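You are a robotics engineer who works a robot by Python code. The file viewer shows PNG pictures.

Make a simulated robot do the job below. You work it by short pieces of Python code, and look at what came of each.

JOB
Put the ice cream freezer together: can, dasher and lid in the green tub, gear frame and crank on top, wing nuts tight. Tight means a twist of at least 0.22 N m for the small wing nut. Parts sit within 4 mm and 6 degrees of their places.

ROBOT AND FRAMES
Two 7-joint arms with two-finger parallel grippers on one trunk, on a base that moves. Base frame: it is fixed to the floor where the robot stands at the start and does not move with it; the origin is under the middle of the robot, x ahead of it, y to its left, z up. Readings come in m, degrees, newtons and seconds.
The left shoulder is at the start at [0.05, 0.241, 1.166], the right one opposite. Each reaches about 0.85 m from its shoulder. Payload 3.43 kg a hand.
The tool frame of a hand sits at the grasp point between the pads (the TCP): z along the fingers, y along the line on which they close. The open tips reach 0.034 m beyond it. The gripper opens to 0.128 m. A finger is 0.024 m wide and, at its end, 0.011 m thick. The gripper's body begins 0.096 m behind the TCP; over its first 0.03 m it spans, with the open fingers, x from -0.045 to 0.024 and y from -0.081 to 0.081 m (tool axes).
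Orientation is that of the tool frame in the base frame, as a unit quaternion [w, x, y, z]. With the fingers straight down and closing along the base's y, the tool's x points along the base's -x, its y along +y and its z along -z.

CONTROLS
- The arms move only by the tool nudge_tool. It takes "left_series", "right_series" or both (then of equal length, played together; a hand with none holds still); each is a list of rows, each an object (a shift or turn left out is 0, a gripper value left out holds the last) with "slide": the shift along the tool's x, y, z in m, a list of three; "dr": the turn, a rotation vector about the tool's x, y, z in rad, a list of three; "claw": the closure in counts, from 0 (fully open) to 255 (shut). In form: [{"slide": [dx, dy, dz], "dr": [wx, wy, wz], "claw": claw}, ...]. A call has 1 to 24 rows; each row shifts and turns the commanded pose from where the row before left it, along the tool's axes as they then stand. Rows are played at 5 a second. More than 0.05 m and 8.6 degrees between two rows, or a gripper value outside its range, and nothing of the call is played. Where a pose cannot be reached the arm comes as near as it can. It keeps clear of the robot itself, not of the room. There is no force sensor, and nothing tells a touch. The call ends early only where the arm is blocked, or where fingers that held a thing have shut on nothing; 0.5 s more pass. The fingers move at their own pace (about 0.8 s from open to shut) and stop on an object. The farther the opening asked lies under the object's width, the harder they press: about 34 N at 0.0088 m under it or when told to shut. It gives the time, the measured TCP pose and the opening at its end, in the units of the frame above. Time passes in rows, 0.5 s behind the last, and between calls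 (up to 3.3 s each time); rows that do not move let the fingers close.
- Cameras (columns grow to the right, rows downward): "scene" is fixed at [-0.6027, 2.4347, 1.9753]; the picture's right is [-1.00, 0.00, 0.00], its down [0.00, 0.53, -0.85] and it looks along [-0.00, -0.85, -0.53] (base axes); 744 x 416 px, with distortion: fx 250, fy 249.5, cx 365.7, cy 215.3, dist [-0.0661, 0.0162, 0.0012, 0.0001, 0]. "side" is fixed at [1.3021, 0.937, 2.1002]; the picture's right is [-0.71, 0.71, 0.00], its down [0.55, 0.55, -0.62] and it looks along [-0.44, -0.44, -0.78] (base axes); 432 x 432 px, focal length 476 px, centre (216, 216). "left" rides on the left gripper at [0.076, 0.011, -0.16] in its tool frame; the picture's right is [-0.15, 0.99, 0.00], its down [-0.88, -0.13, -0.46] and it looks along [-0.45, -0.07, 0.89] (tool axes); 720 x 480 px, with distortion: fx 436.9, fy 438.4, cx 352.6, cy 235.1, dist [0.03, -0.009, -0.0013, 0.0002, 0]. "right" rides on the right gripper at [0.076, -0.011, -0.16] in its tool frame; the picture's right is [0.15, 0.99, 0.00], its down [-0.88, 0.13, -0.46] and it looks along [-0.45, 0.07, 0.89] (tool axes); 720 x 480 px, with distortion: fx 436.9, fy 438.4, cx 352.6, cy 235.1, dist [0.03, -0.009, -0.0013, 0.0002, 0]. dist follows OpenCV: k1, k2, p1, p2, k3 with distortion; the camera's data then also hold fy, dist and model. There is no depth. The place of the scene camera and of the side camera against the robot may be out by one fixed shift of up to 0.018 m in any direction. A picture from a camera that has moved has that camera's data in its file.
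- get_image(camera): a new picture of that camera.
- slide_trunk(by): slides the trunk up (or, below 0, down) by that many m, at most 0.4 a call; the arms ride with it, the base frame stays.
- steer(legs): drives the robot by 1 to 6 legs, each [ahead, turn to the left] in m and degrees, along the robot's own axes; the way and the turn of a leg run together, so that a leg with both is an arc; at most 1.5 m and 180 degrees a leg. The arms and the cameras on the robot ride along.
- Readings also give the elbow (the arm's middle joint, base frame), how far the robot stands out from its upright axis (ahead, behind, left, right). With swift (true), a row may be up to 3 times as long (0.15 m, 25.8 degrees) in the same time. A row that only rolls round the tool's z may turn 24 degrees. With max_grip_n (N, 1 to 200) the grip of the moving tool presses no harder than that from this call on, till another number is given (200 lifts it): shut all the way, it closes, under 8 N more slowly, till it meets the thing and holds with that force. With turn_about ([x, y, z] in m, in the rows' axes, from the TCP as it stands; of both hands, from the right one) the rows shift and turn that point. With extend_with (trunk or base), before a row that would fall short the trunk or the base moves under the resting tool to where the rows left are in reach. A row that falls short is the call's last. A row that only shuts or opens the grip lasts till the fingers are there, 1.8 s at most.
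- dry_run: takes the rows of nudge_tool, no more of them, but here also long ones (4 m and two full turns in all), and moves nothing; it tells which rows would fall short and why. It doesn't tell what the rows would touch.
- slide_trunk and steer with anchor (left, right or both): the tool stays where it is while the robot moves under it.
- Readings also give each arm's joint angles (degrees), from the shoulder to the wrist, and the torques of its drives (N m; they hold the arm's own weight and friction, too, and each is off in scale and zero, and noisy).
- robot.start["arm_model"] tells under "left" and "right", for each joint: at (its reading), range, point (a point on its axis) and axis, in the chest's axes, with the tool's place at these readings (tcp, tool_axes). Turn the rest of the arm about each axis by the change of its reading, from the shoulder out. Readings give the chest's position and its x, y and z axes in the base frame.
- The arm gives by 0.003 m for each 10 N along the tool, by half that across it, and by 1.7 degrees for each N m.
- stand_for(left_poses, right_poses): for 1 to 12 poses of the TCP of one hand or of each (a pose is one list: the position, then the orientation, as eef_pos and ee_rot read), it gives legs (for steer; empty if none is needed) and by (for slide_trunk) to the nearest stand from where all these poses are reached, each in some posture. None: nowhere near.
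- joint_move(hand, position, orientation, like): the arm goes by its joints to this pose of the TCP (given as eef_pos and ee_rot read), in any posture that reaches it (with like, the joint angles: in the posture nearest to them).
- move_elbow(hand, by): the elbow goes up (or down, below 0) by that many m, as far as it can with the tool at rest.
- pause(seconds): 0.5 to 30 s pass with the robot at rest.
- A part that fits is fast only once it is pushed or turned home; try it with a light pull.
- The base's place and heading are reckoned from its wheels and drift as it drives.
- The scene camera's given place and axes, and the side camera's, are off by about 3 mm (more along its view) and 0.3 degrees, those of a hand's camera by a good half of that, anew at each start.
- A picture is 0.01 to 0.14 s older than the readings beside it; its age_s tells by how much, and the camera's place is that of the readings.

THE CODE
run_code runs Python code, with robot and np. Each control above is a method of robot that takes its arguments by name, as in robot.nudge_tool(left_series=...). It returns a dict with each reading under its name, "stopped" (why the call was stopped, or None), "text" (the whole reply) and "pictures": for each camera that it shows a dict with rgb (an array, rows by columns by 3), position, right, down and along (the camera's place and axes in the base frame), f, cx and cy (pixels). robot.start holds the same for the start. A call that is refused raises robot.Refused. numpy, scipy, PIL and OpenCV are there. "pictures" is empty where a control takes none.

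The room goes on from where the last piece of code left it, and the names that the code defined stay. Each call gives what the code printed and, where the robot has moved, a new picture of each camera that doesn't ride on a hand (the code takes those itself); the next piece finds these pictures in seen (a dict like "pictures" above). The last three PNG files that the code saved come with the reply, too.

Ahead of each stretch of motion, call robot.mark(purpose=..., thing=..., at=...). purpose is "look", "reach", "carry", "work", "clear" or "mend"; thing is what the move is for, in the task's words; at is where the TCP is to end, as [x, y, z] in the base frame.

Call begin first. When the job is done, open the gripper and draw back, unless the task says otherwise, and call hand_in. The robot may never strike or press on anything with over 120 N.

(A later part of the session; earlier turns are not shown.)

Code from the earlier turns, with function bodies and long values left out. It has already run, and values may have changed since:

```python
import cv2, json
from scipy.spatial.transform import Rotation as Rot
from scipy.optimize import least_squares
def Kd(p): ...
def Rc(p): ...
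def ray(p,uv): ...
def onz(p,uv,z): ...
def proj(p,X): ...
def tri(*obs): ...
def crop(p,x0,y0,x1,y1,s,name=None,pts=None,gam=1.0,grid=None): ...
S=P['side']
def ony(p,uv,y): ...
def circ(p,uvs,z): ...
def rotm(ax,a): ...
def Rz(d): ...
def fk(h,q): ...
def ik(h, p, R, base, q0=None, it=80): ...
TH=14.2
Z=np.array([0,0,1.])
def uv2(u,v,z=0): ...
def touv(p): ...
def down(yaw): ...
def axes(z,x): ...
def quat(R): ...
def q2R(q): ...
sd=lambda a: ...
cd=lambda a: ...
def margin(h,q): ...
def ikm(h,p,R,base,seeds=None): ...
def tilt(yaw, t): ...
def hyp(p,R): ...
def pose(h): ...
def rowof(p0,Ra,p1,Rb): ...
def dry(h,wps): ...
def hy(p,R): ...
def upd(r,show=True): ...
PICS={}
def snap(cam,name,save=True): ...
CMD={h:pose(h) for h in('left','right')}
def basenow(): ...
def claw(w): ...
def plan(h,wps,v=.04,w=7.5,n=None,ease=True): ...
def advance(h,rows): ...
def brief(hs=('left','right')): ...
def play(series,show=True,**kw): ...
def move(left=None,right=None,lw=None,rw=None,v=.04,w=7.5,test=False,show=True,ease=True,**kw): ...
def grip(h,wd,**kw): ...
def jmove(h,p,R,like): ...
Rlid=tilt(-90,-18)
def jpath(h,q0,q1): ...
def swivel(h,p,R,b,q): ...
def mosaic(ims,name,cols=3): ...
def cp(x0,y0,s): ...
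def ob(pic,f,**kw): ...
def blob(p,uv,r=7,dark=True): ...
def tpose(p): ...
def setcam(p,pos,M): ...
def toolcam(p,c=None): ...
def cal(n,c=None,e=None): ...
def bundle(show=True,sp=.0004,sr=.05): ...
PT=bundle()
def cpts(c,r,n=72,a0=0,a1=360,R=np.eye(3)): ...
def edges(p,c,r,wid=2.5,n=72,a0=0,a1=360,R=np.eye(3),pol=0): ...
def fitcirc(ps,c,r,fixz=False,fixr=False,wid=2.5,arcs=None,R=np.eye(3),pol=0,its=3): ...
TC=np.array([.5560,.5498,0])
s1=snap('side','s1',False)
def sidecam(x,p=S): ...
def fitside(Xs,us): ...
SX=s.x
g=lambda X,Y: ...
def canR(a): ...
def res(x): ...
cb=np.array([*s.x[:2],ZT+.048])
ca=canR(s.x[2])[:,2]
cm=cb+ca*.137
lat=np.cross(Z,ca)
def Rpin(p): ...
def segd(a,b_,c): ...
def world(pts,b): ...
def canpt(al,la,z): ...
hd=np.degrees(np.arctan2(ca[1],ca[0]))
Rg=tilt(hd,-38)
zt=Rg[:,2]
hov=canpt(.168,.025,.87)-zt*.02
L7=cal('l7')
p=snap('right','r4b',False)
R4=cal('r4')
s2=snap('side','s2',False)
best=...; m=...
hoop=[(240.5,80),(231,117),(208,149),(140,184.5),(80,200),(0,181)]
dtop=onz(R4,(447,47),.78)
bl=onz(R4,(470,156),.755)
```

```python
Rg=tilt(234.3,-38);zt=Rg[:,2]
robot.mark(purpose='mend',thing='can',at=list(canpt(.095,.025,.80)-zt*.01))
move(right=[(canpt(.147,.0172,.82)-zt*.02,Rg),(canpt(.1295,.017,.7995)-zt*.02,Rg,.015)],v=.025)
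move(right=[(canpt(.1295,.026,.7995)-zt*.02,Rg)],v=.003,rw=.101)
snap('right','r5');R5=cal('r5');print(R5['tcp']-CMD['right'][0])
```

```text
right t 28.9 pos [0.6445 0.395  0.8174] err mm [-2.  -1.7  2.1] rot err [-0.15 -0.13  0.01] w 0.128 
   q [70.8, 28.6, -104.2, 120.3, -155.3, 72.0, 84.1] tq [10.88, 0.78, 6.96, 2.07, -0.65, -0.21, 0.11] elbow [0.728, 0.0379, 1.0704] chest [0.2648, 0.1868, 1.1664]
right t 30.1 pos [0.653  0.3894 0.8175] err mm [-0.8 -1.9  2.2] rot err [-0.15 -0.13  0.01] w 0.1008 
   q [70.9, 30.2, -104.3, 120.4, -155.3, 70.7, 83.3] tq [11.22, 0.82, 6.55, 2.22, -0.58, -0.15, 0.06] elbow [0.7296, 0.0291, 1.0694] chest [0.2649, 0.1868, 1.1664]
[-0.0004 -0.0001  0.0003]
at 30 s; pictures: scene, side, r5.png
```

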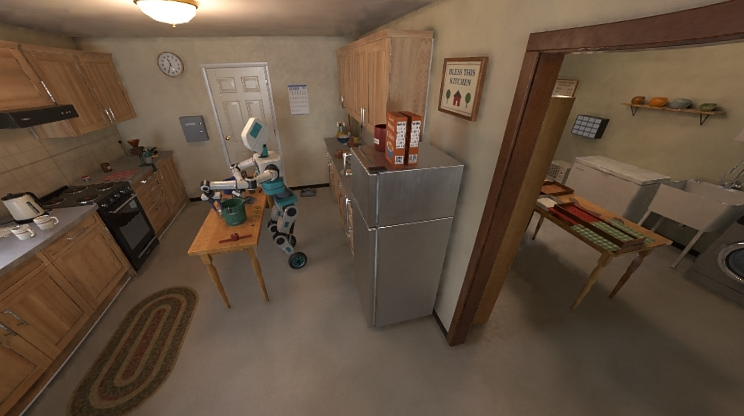

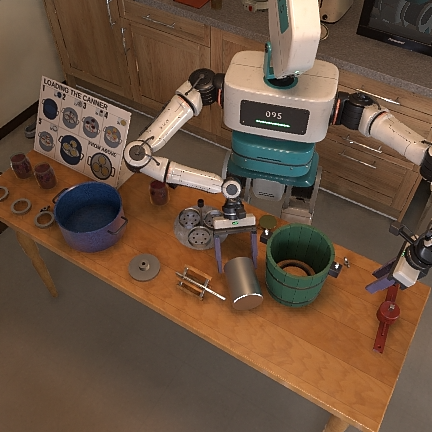

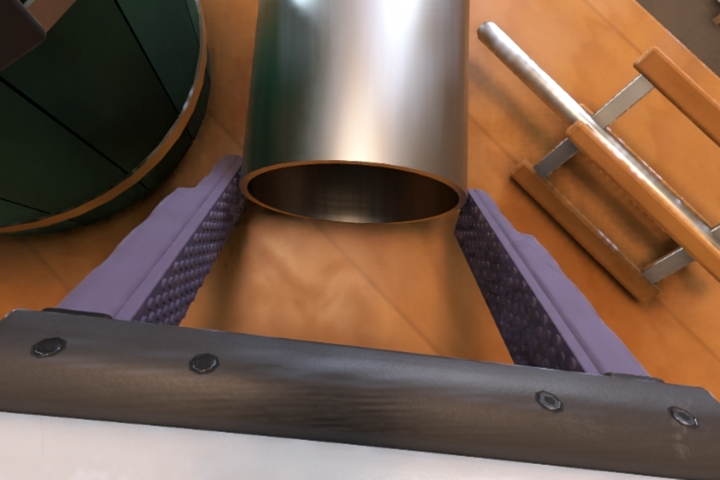

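```python
out=[]
for a in np.arange(230,243,1.):
    m=fitcirc([R5],canpt(.129,.026,.800),.048,fixr=True,R=canR(a),wid=3,pol=0);out.append((m[2],a,m))
for o in sorted(out,key=lambda x:x[0])[:3]:print(o)
mc=sorted(out,key=lambda x:x[0])[0][2][0]
for uv in [(260,0),(243,150),(470,0),(467.5,170)]:
    v=ray(R5,uv);o=R5['position']
    for a in (234,236,238,240):
        d=np.array([cd(a),sd(a),0]);n=np.cross(v,d);n/=np.linalg.norm(n);print(round((mc-o)@n,4),end=' ')
    print()
print((mc-cb)@ca,(mc-cb)@lat)
crop(R5,200,0,520,250,4,'a.png',gam=.7,pts=proj(R5,cpts(mc,.048,R=canR(238))))
```

```text
(0.88, np.float64(240.0), (array([0.6604, 0.4022, 0.8034]), 0.048, 0.88, [35]))
(0.95, np.float64(236.0), (array([0.6622, 0.4013, 0.8034]), 0.048, 0.95, [48]))
(1.0, np.float64(241.0), (array([0.6614, 0.4029, 0.7996]), 0.048, 1.0, [39]))
-0.0536 -0.0508 -0.0479 -0.0448 
-0.0499 -0.0495 -0.0489 -0.0483 
0.0424 0.0456 0.0487 0.0516 
0.0471 0.0477 0.0481 0.0486 
0.12915124508463777 0.025004656894576142
at 30 s; pictures: a.png
```

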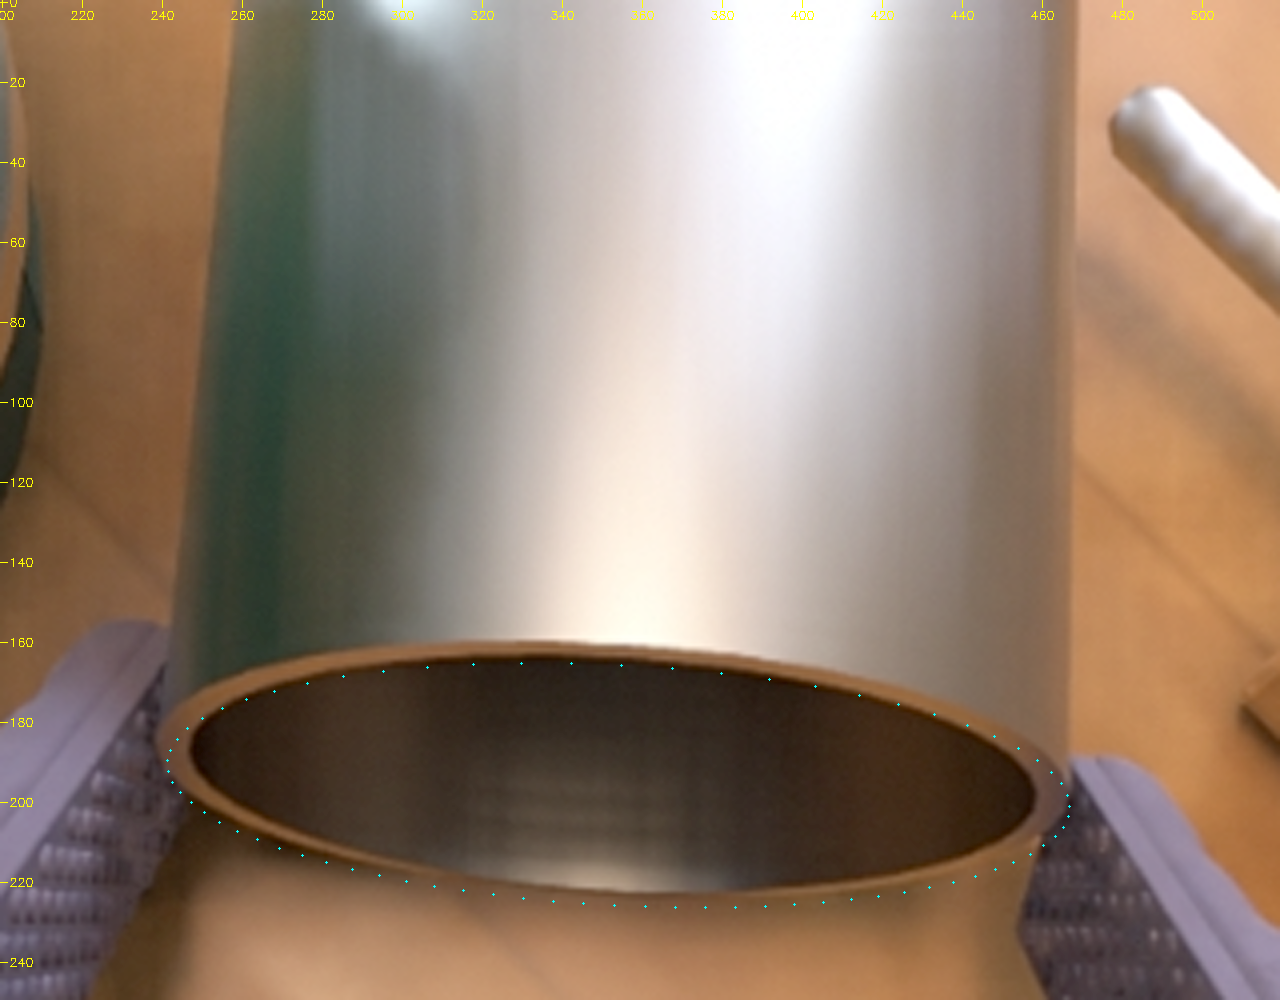

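```python
hd=237.5;ca2=np.array([cd(hd),sd(hd),0]);lat2=np.cross(Z,ca2);mc=np.array([.661,.4035,.8035])
Rg=tilt(hd,-38);zt=Rg[:,2];G=mc-ca2*.037
move(right=[(G-zt*.009,Rg)],v=.012,rw=.108)
grip('right',0)
snap('right','r6');R6=cal('r6');print(R6['tcp']-CMD['right'][0])
Tg=(CMD['right'][0].copy(),CMD['right'][1].copy())
move(right=[(Tg[0]+Z*.008+ca2*.008,Rg),(Tg[0]+Z*.02+ca2*.045+lat2*.008,Rg)],v=.015)
snap('right','r7');R7=cal('r7');print(R7['tcp']-CMD['right'][0])
```

```text
right t 31.6 pos [0.6751 0.4287 0.8124] err mm [-2.8 -1.3  1.8] rot err [-0.32 -0.17  0.18] w 0.1078 
   q [72.2, 26.8, -102.8, 110.5, -150.4, 63.1, 75.8] tq [11.95, 0.54, 7.29, 1.68, -0.42, -0.28, 0.0] elbow [0.7289, 0.0467, 1.0758] chest [0.2648, 0.1868, 1.1664]
right t 32.7 pos [0.6753 0.4287 0.8125] err mm [-2.6 -1.3  1.9] rot err [-0.32 -0.17  0.18] w 0.0948 
   q [72.2, 26.8, -102.8, 110.5, -150.3, 63.0, 75.8] tq [12.05, 1.05, 7.35, 1.84, -0.64, -0.33, 0.14] elbow [0.7289, 0.0467, 1.0758] chest [0.2649, 0.1868, 1.1664]
[-0.0018 -0.0008 -0.0005]
right t 34.1 pos [0.6571 0.3878 0.8321] err mm [-3.4  0.   1.5] rot err [-0.68  0.18  0.27] w 0.0948 
   q [73.9, 32.9, -103.8, 122.1, -151.3, 67.7, 78.6] tq [12.39, 0.64, 7.97, 2.34, -1.01, -0.41, 0.07] elbow [0.7341, 0.0161, 1.0881] chest [0.2654, 0.1856, 1.1661]
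[-0.0029 -0.0006  0.0001]
at 34 s; pictures: scene, side, r6.png, r7.png
```

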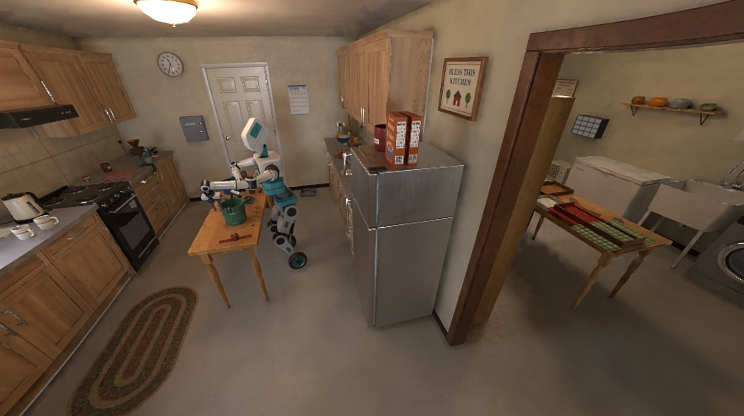

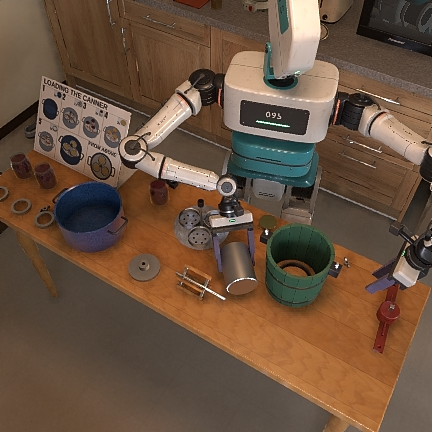

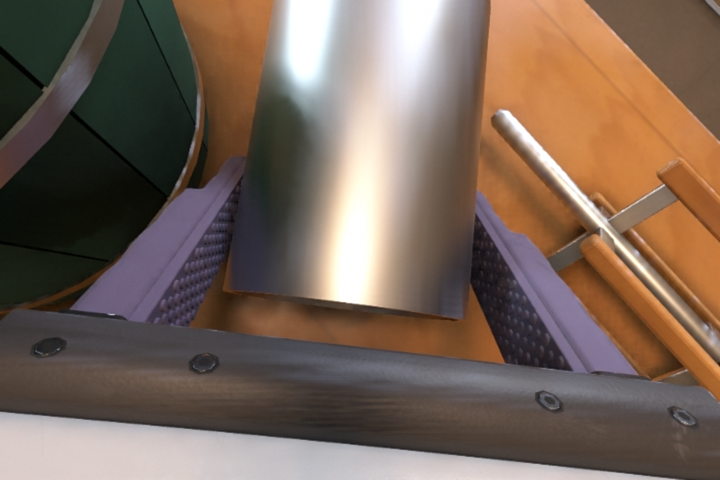

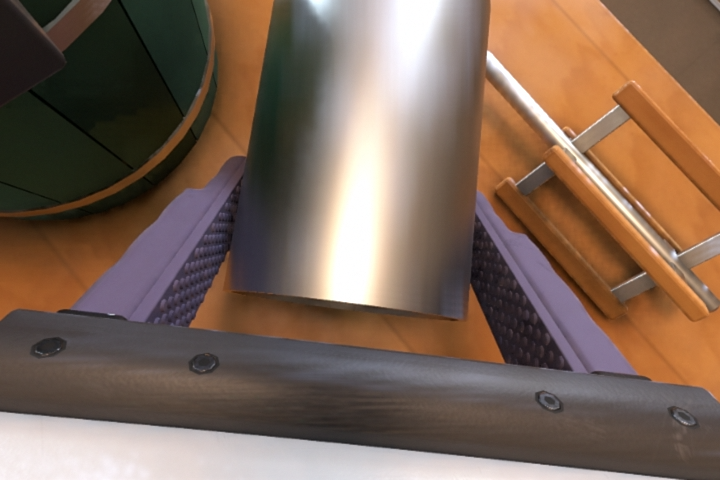

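```python
wps=[]
for th,dy,xy_ in[(10,-2,(.672,.37)),(25,-10,(.675,.352)),(45,-28,(.675,.347)),(65,-52,(.675,.345)),(82,-75,(.675,.345)),(90,-85,(.675,.345))]:
    R=tilt(hd+dy,-38+th);gz=.778+.1*sd(th)+.048*cd(th)-(.008 if th==90 else 0)
    wps.append((np.array([*xy_,gz])-R[:,2]*.009,R))
robot.mark(purpose='mend',thing='can',at=list(wps[-1][0]-Z*.015))
move(right=wps,v=.025,w=7)
snap('right','r8');R8=cal('r8');print(R8['tcp']-CMD['right'][0],np.degrees(Rot.from_matrix(R8['R']@CMD['right'][1].T).as_rotvec()))
mt=R6['R'].T@(mc-R6['tcp']);at=R6['R'].T@ca2
m8=R8['tcp']+R8['R']@mt;a8=R8['R']@at;print(m8,a8)
crop(R8,180,0,540,380,3,'a.png',gam=.7,pts=proj(R8,np.r_[cpts(m8,.048),cpts(m8-a8*.137,.048)]))
```

```text
right t 38.6 pos [0.6806 0.3401 0.8774] err mm [-0.7 -1.6  1.9] rot err [-0.18  0.07 -0.08] w 0.0944 
   q [66.0, 38.6, -78.1, 77.8, -54.7, 79.4, 89.2] tq [15.44, 1.71, 8.38, 2.07, 1.33, 0.04, 0.12] elbow [0.7278, -0.0175, 1.067] chest [0.2655, 0.1855, 1.1666]
[-0.0011 -0.0007 -0.0004] [-0.0729  0.1727 -0.0653]
[0.6739 0.3433 0.905 ] [0.0008 0.0068 1.    ]
at 39 s; pictures: scene, side, r8.png, a.png
```

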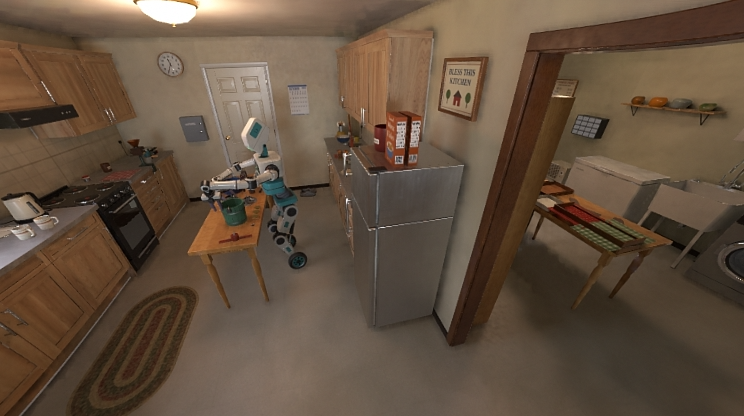

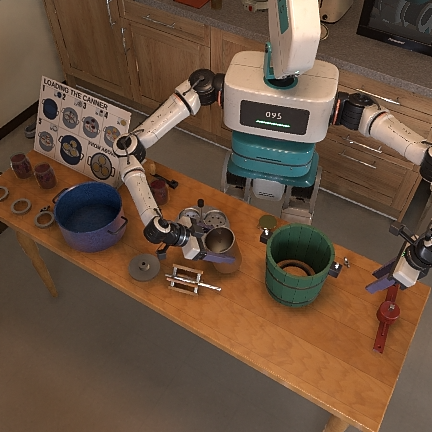

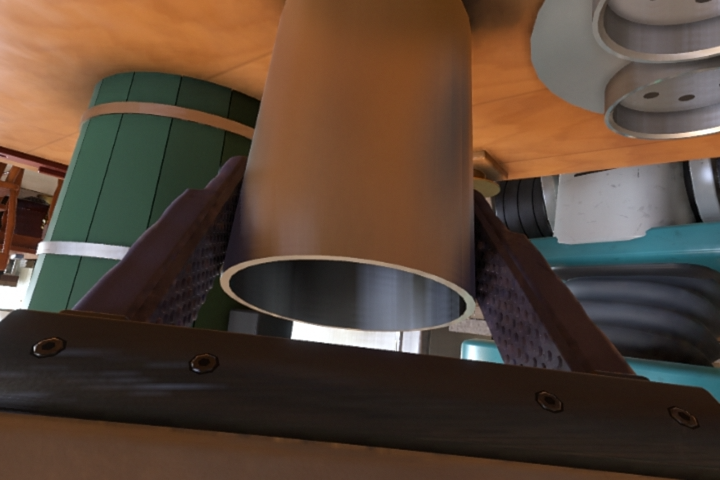

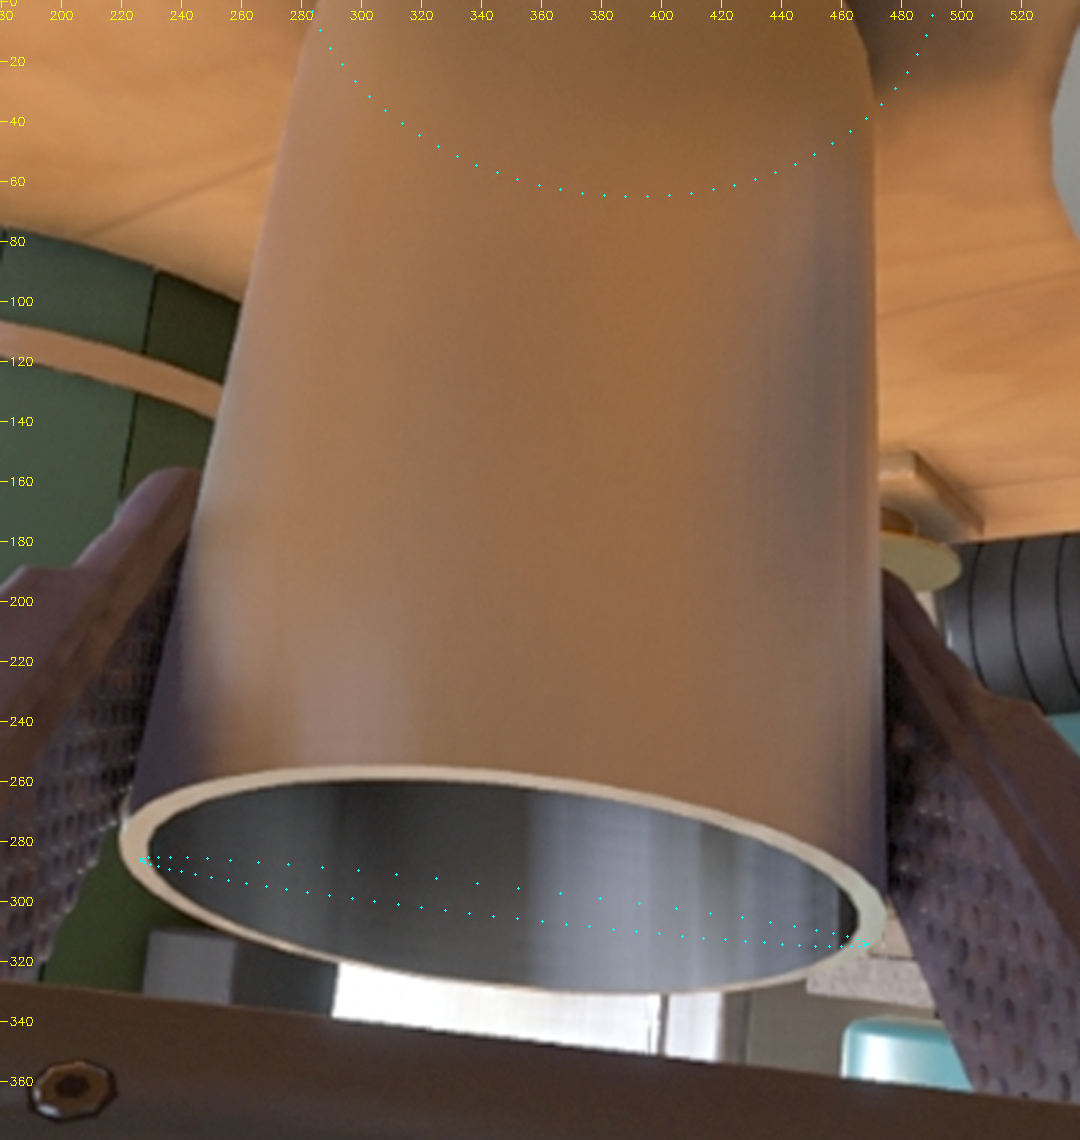

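```python
f=cp(180,0,3)
rim=np.array([f(120,842),f(160,796),f(250,772),f(370,764),f(560,778),f(720,816),f(840,865),f(886,915),f(840,963),f(720,990),f(600,993),f(400,974),f(240,932),f(150,885)])
sil=np.array([f(298,70),f(246,300),f(203,480),f(874,90),f(879,300),f(883,520)])
def fitcyl(p,rim,sil,c0,a0,r=.048):
    vr,vs=ray(p,rim),ray(p,sil);o=p['position']
    def res(x):
        c=x[:3];a=Rot.from_rotvec(x[3:]).apply(a0);t=((c-o)@a)/(vr@a);X=o+vr*t[:,None]
        n=np.cross(vs,a);n/=np.linalg.norm(n,axis=1)[:,None]
        return np.r_[(np.linalg.norm(X-c,axis=1)-r)*.5,abs(n@(c-o))-r,1e-4*(x[3:]@a0)]
    s=least_squares(res,np.r_[c0,0,0,0],x_scale=.01);return s.x[:3],Rot.from_rotvec(s.x[3:]).apply(a0),np.round(s.fun*1000,1)
a0=Z*cd(17)+sd(17)*np.array([cd(-27.5),sd(-27.5),0])
m8,a8,e=fitcyl(R8,rim,sil,m8+[.008,-.004,-.003],a0);print(m8,a8,e,R8['R'].T@a8,R8['R'].T@(m8-R8['tcp']))
s3=snap('side','s3',False);S3=sidecam(SX,s3);Rm=axes(a8,[1,0,0])
crop(S3,150,205,270,305,9,'a.png',pts=proj(S3,np.r_[cpts(m8,.048,R=Rm),cpts(m8-a8*.137,.048,R=Rm)]))
crop(R8,180,0,540,380,3,'b.png',gam=.7,pts=proj(R8,np.r_[cpts(m8,.048,R=Rm),cpts(m8-a8*.137,.048,R=Rm)]))
```

```text
[0.6825 0.3401 0.9055] [ 0.2066 -0.0968  0.9736] [-0.   0.1  0.1  0.1  0.1 -0.4 -0.2  0.  -0.2 -0.1 -0.2  0.3  0.1 -0.1 -0.  -0.1  0.1 -0.3  0.2  0.4  0. ] [-0.6285 -0.0073 -0.7778] [-0.0225 -0.0001 -0.0206]
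at 39 s; pictures: a.png, b.png
```

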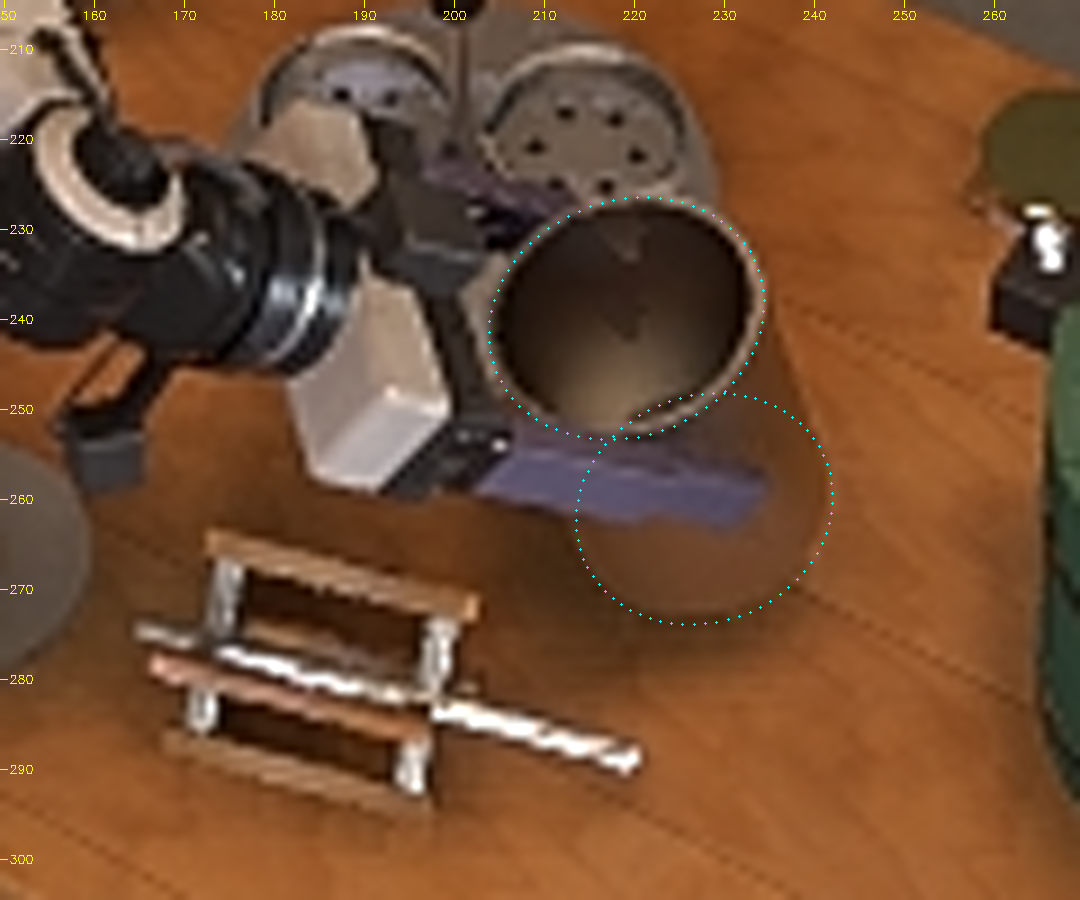

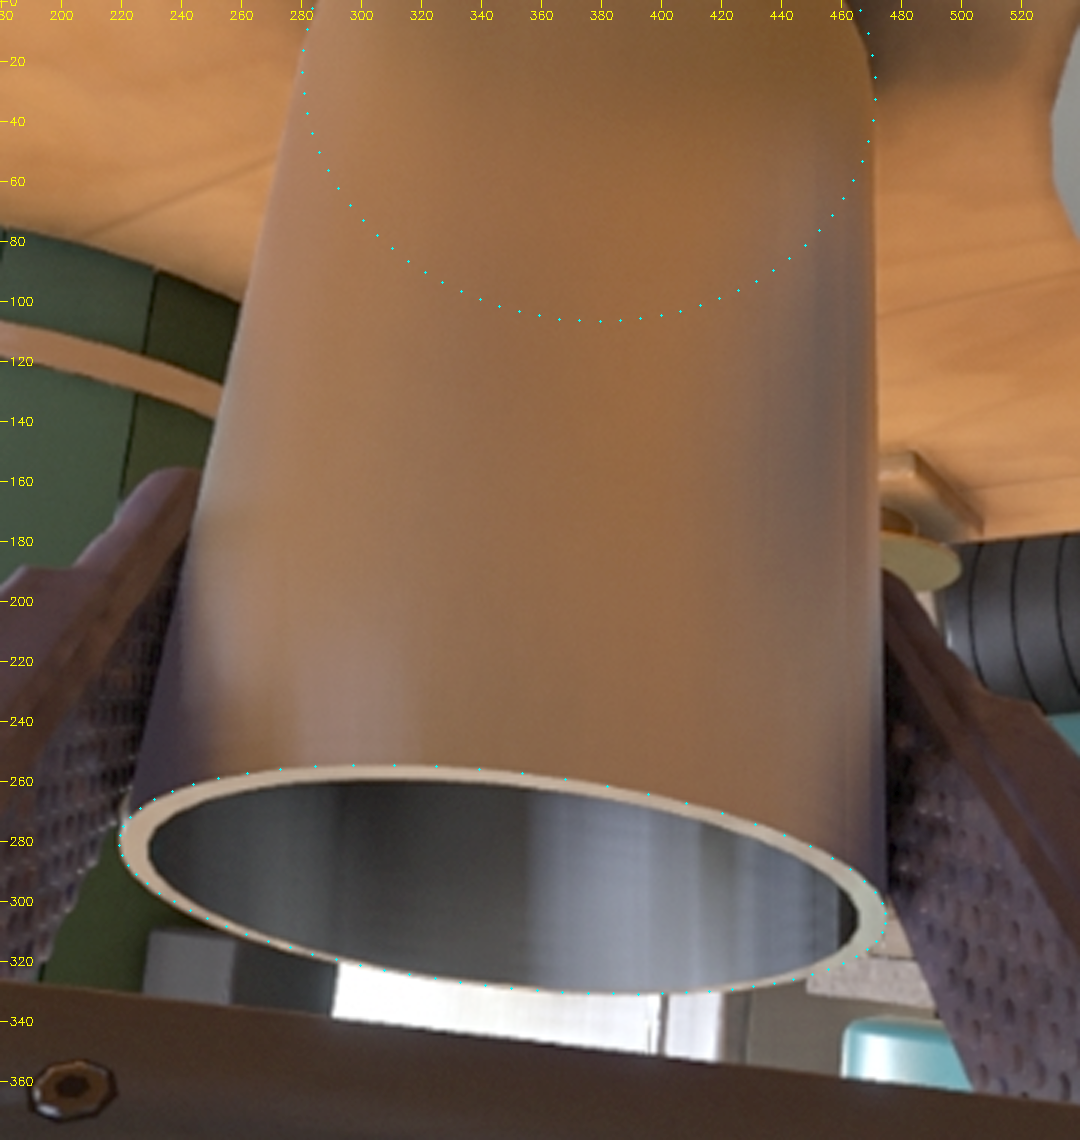

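```python
def align(a,b_):
    v=np.cross(a,b_);s=np.linalg.norm(v);return rotm(v,np.arctan2(s,np.dot(a,b_))) if s>1e-9 else np.eye(3)
D=align(a8,Z);mT=np.array([.657,.352,.8915])
p1=mT+D@(CMD['right'][0]-m8);R1_=D@CMD['right'][1]
Rre=tilt(172,-9);pre=mT-Z*.022
print(dry('right',[(p1,R1_),(pre,Rre),(pre+Z*.2,tilt(190,-9)),([.64,.39,1.11],tilt(205,-9)),(TC+Z*1.11,tilt(235,-9)),(TC+Z*.89,tilt(235,-9))]))
robot.mark(purpose='mend',thing='can',at=list(pre))
if move(right=[(p1+Z*.01,R1_),(p1,R1_,.006)],v=.015,w=5):
    grip('right',.112,show=False)
    move(right=[(pre,Rre)],v=.02,w=8)
    snap('right','r9');R9=cal('r9');print(R9['tcp'],R9['tcp']-CMD['right'][0])
    c9=fitcirc([R9],mT,.048,fixr=True,wid=5,pol=-1);print(c9)
    crop(R9,180,60,540,380,3,'a.png',gam=.7,pts=proj(R9,cpts(c9[0],.048)))
```

```text
every row is in reach
right t 40.0 pos [0.6603 0.3517 0.8646] err mm [-1.8  1.   2.7] rot err [-0.05  0.13  0.18] w 0.0944 
   q [71.6, 38.0, -84.8, 88.4, -66.1, 72.3, 101.3] tq [13.74, 0.87, 8.62, 2.04, 1.04, -0.45, -0.02] elbow [0.7331, -0.0099, 1.0857] chest [0.2643, 0.1859, 1.167]
right t 42.6 pos [0.6566 0.3523 0.872 ] err mm [-0.4  0.3  2.5] rot err [-0.2  -0.19  0.16] w 0.1119 
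   q [89.6, 21.0, -100.7, 105.7, -100.7, 85.2, 125.7] tq [13.76, 0.64, 6.95, 0.9, -0.07, 0.07, 0.07] elbow [0.7356, 0.0866, 1.1602] chest [0.2642, 0.186, 1.1669]
[0.6561 0.353  0.8713] [-0.0009  0.001   0.0018]
(array([0.6567, 0.3533, 0.8933]), 0.048, 0.1, [50])
at 43 s; pictures: scene, side, r9.png, a.png
```

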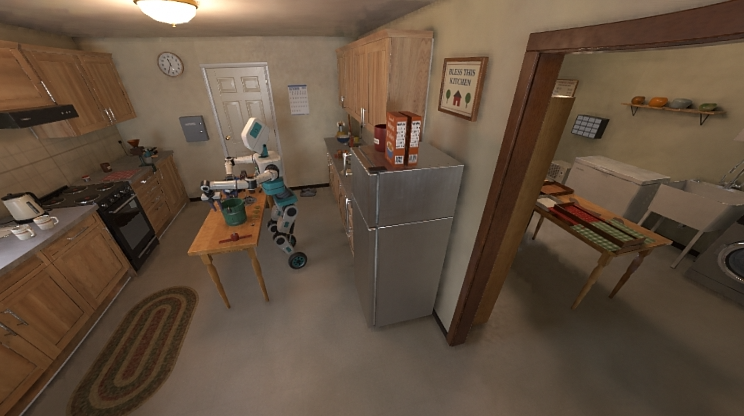

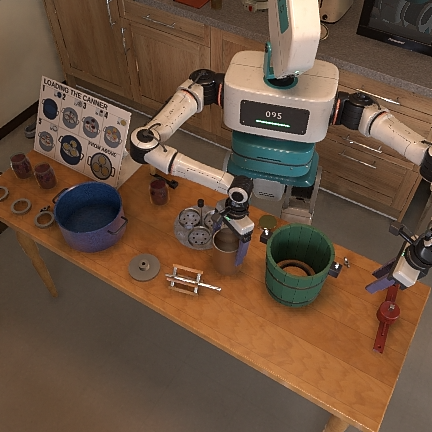

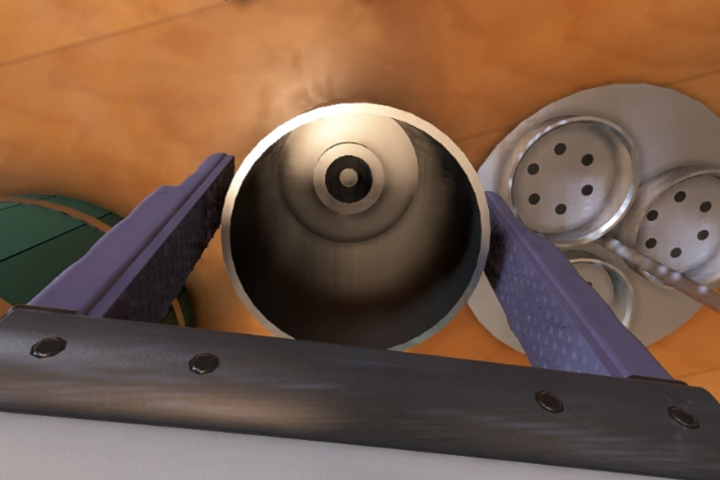

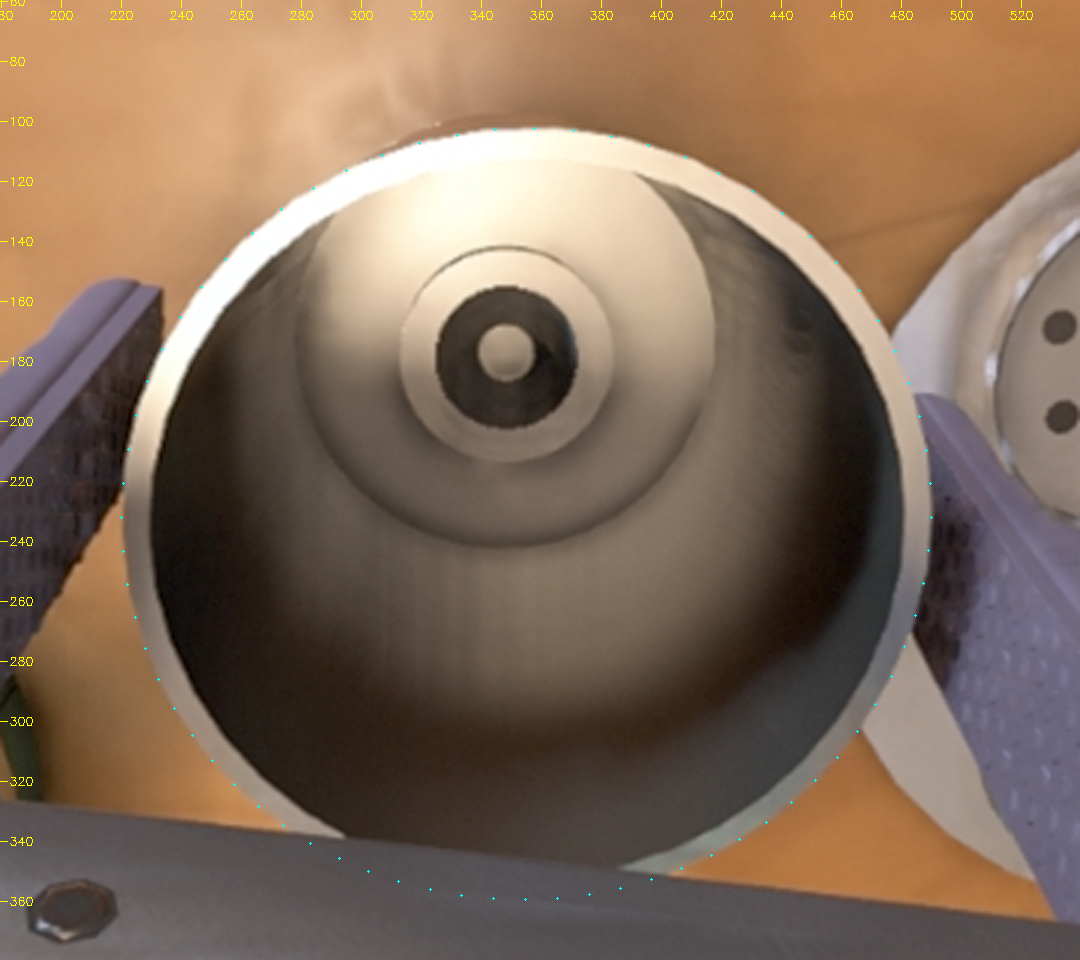

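```python
robot.mark(purpose='carry',thing='can',at=list(TC+Z*.892))
play({'right':[{'claw':255},{}]})
Rin=tilt(235,-9)
p0=CMD['right'][0].copy()
ok=move(right=[(p0+Z*.03,Rre,.015),(p0+Z*.17,tilt(180,-9)),([.645,.378,1.095],tilt(195,-9)),([.60,.465,1.115],tilt(217,-9)),(TC+[.005,-.011,1.085],tilt(233,-9)),(TC+Z*1.02,Rin),(TC+Z*.96,Rin)],v=.032)
snap('right','r10');R10=cal('r10');print(R10['tcp'],R10['tcp']-CMD['right'][0])
```

```text
right t 44.0 pos [0.6565 0.3528 0.8721] err mm [-0.5  0.8  2.6] rot err [-0.1  -0.2   0.28] w 0.0947 
   q [89.6, 21.1, -100.7, 105.9, -100.9, 85.1, 125.8] tq [12.72, 0.49, 7.0, 1.04, -0.18, 0.04, 0.1] elbow [0.7356, 0.0866, 1.1602] chest [0.2642, 0.1859, 1.1669]
right t 48.4 pos [0.5537 0.5468 0.9571] err mm [-2.3 -3.  -2.9] rot err [-0.16 -0.01  0.08] w 0.0947 
   q [96.3, -12.0, -92.7, 71.1, -90.5, 83.8, 60.3] tq [14.67, 1.79, 8.63, -0.12, -0.11, -0.15, 0.02] elbow [0.64, 0.2363, 1.199] chest [0.2647, 0.1875, 1.1652]
[0.5543 0.5475 0.9568] [-0.0017 -0.0023 -0.0032]
at 48 s; pictures: scene, side, r10.png
```

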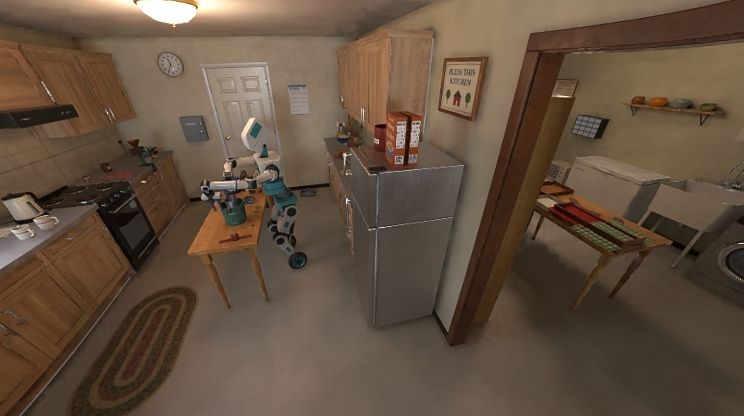

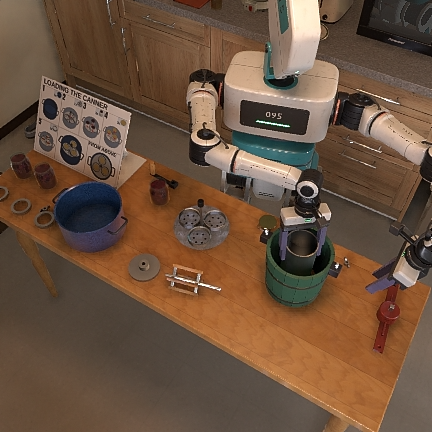

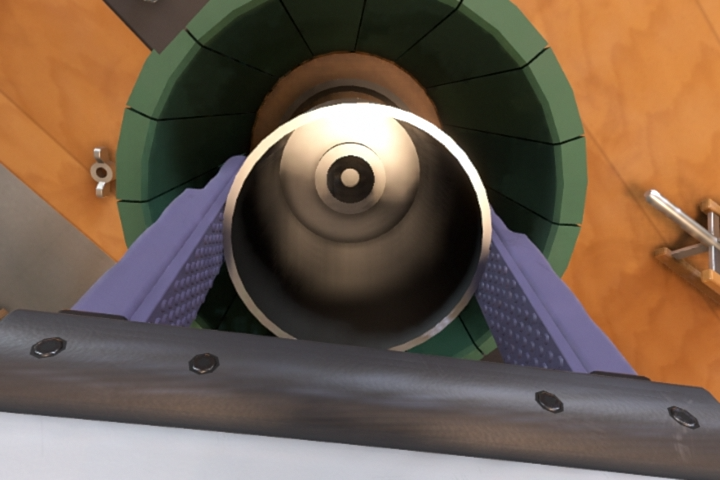

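```python
crop(R10,80,0,600,370,3,'a.png',gam=.6,pts=proj(R10,[v for k,v in PT.items()]))
c10=fitcirc([R10],R10['tcp']+Z*.022,.048,fixr=True,wid=5,pol=-1);print('can top',c10)
for nm,pp,cc in(('r9',R9,c9),('r10',R10,c10)):
    print(nm,'funnel',fitcirc([pp],cc[0]-Z*.122,.0151,fixz=True,wid=3,pol=1))
print('rim',fitcirc([R10],TC+Z*.9443,.0993,fixr=True,wid=6,pol=1))
```

```text
can top (array([0.5549, 0.5481, 0.979 ]), 0.048, 0.18, [57])
r9 funnel (array([0.6566, 0.3536, 0.7713]), 0.01489, 0.1, [72])
r10 funnel (array([0.5538, 0.5473, 0.857 ]), 0.01494, 0.1, [72])
rim (array([0.5553, 0.5499, 0.9446]), 0.0993, 0.19, [32])
at 48 s; pictures: a.png
```

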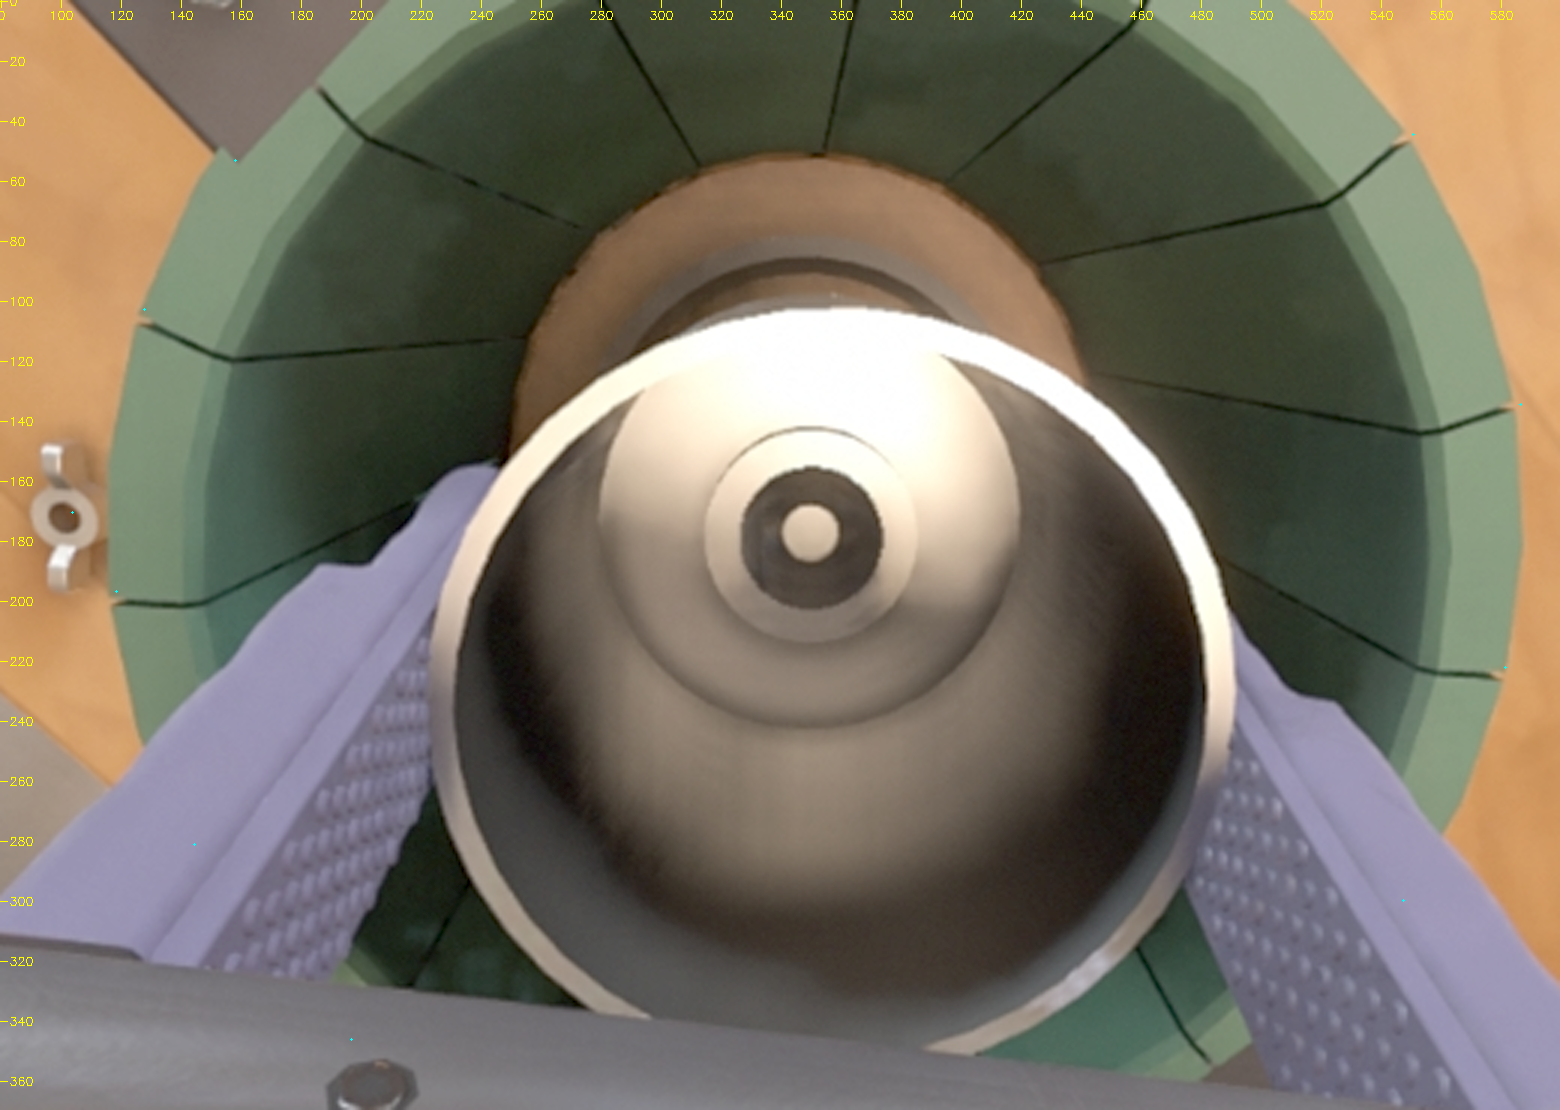

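```python
p0=CMD['right'][0]+[.0005,.0018,0]
move(right=[(p0-Z*.04,None),(p0-Z*.068,None,.008)],v=.02)
snap('right','r11');R11=cal('r11');print(R11['tcp'],R11['tcp']-CMD['right'][0])
c11=fitcirc([R11],R11['tcp']+Z*.022,.048,fixr=True,wid=5,pol=-1);print('can top',c11)
print('rim',fitcirc([R11],TC+Z*.9443,.0993,fixr=True,wid=8,pol=1))
```

```text
right t 50.0 pos [0.5533 0.5524 0.8953] err mm [-3.2  0.8  3.3] rot err [-0.37  0.14  0.08] w 0.0947 
   q [90.3, -13.2, -97.8, 69.4, -94.6, 78.4, 60.5] tq [14.16, 0.73, 8.15, 0.18, -0.21, -0.46, 0.01] elbow [0.6396, 0.2406, 1.1674] chest [0.2647, 0.1875, 1.1651]
[0.5551 0.5524 0.8922] [-0.0014  0.0008  0.0002]
can top (array([0.5557, 0.553 , 0.9144]), 0.048, 0.18, [61])
rim (array([0.5558, 0.5512, 0.9429]), 0.0993, 0.19, [24])
at 50 s; pictures: scene, side, r11.png
```

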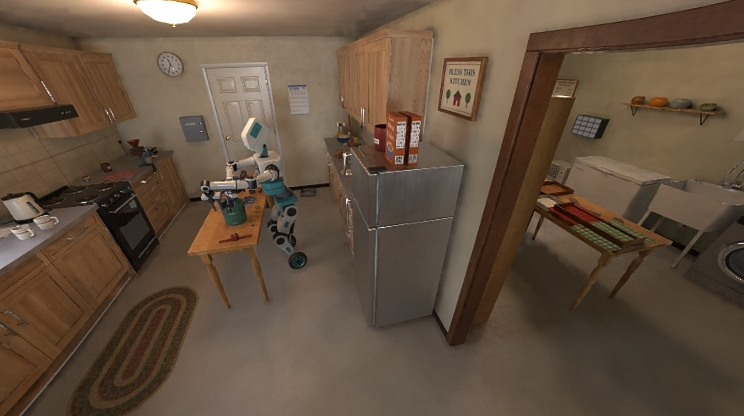

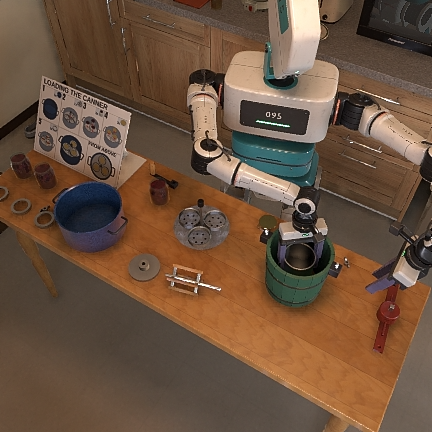

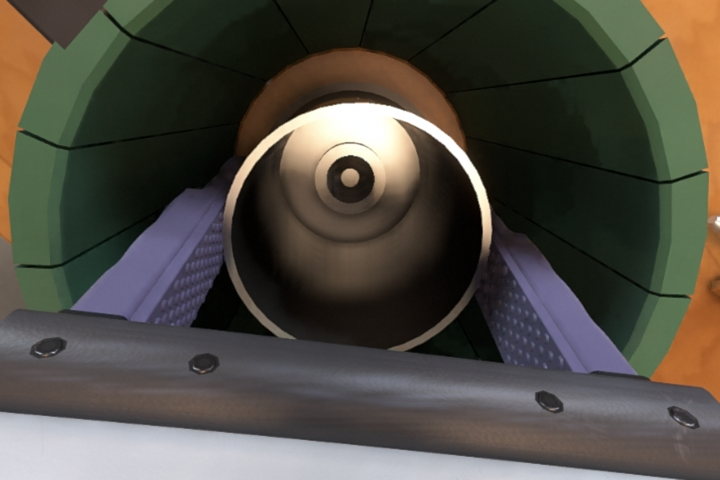

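```python
move(right=[(CMD['right'][0]+[0,-.0005,-.0045],None)],v=.003)
snap('right','r12',False);R12=cal('r12');print(R12['tcp'],R12['tcp']-CMD['right'][0])
c12=fitcirc([R12],R12['tcp']+Z*.022,.048,fixr=True,wid=5,pol=-1);print('can top',c12)
print('rim',fitcirc([R12],TC+Z*.9443,.0993,fixr=True,wid=8,pol=1))
mosaic([crop(R11,0,90,80,300,3),crop(R12,0,90,80,300,3),crop(R11,640,110,720,320,3),crop(R12,640,110,720,320,3)],'a.png',4)
```

```text
right t 50.8 pos [0.5542 0.5509 0.8932] err mm [-2.3 -0.2  5.7] rot err [ 0.2  -0.21  0.08] w 0.0947 
   q [90.2, -12.9, -98.1, 70.2, -95.2, 78.0, 61.2] tq [10.74, 0.21, 5.19, 0.14, 0.38, 0.1, 0.03] elbow [0.6388, 0.244, 1.1644] chest [0.2644, 0.1872, 1.1653]
[0.5541 0.551  0.8912] [-0.0024 -0.0001  0.0037]
can top (array([0.5546, 0.5514, 0.9133]), 0.048, 0.12, [61])
rim (array([0.5551, 0.5505, 0.9435]), 0.0993, 0.25, [25])
at 51 s; pictures: scene, side, a.png
```

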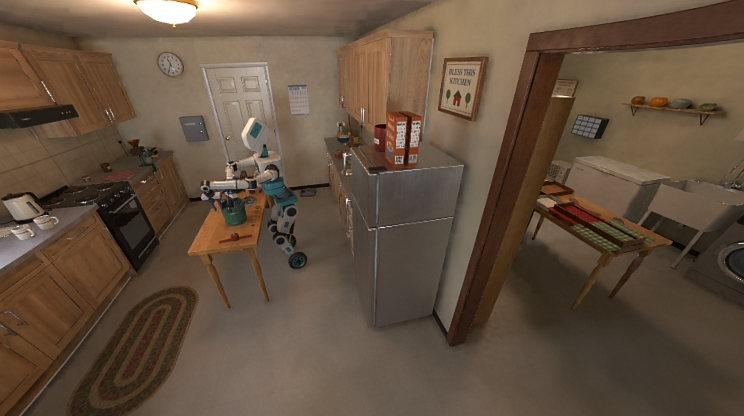

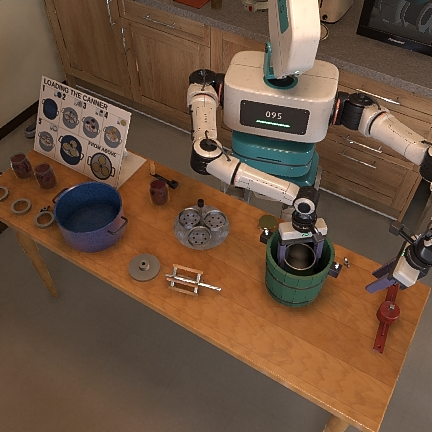

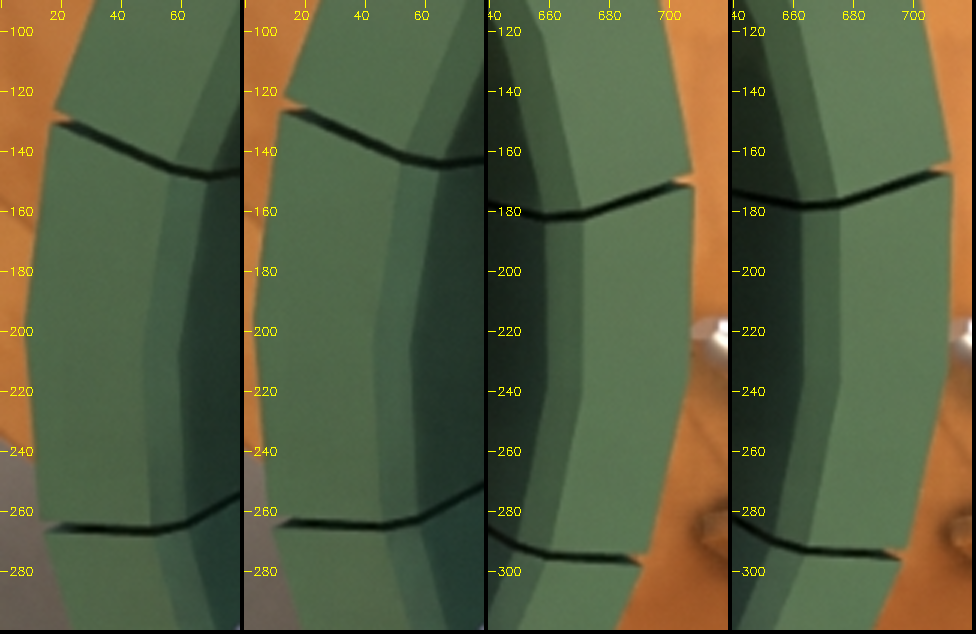

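```python
robot.mark(purpose='clear',thing='can',at=list(TC+Z*1.03))
grip('right',.108,show=False)
p0=CMD['right'][0].copy()
move(right=[(p0+[-.001,0,.115],None,.035),(p0+[.03,-.04,.16],tilt(240,-10)),([.75,.29,1.03],tilt(258,-15)),([.868,.135,.91],Rlid)],v=.045)
snap('right','r13');s4=snap('side','s4',False);S4=sidecam(SX,s4)
print(onz(S4,(220.3,288.8),.786),onz(S4,(164.7,274.4),.786),onz(R10,(649,193),.786),onz(R10,(700,232),.786))
```

```text
right t 55.8 pos [0.8674 0.134  0.9138] err mm [-0.6 -1.   3.8] rot err [-0.18  0.25 -0.04] w 0.1077 
   q [80.7, 72.0, -83.7, 96.1, -82.7, 73.2, -35.7] tq [10.62, 2.27, 8.48, 1.34, 0.15, -0.22, 0.09] elbow [0.6875, -0.1784, 1.1501] chest [0.2645, 0.1873, 1.1656]
[0.751  0.4176 0.786 ] [0.8427 0.2567 0.786 ] [0.7565 0.4161 0.786 ] [0.7855 0.3646 0.786 ]
at 56 s; pictures: scene, side, r13.png
```

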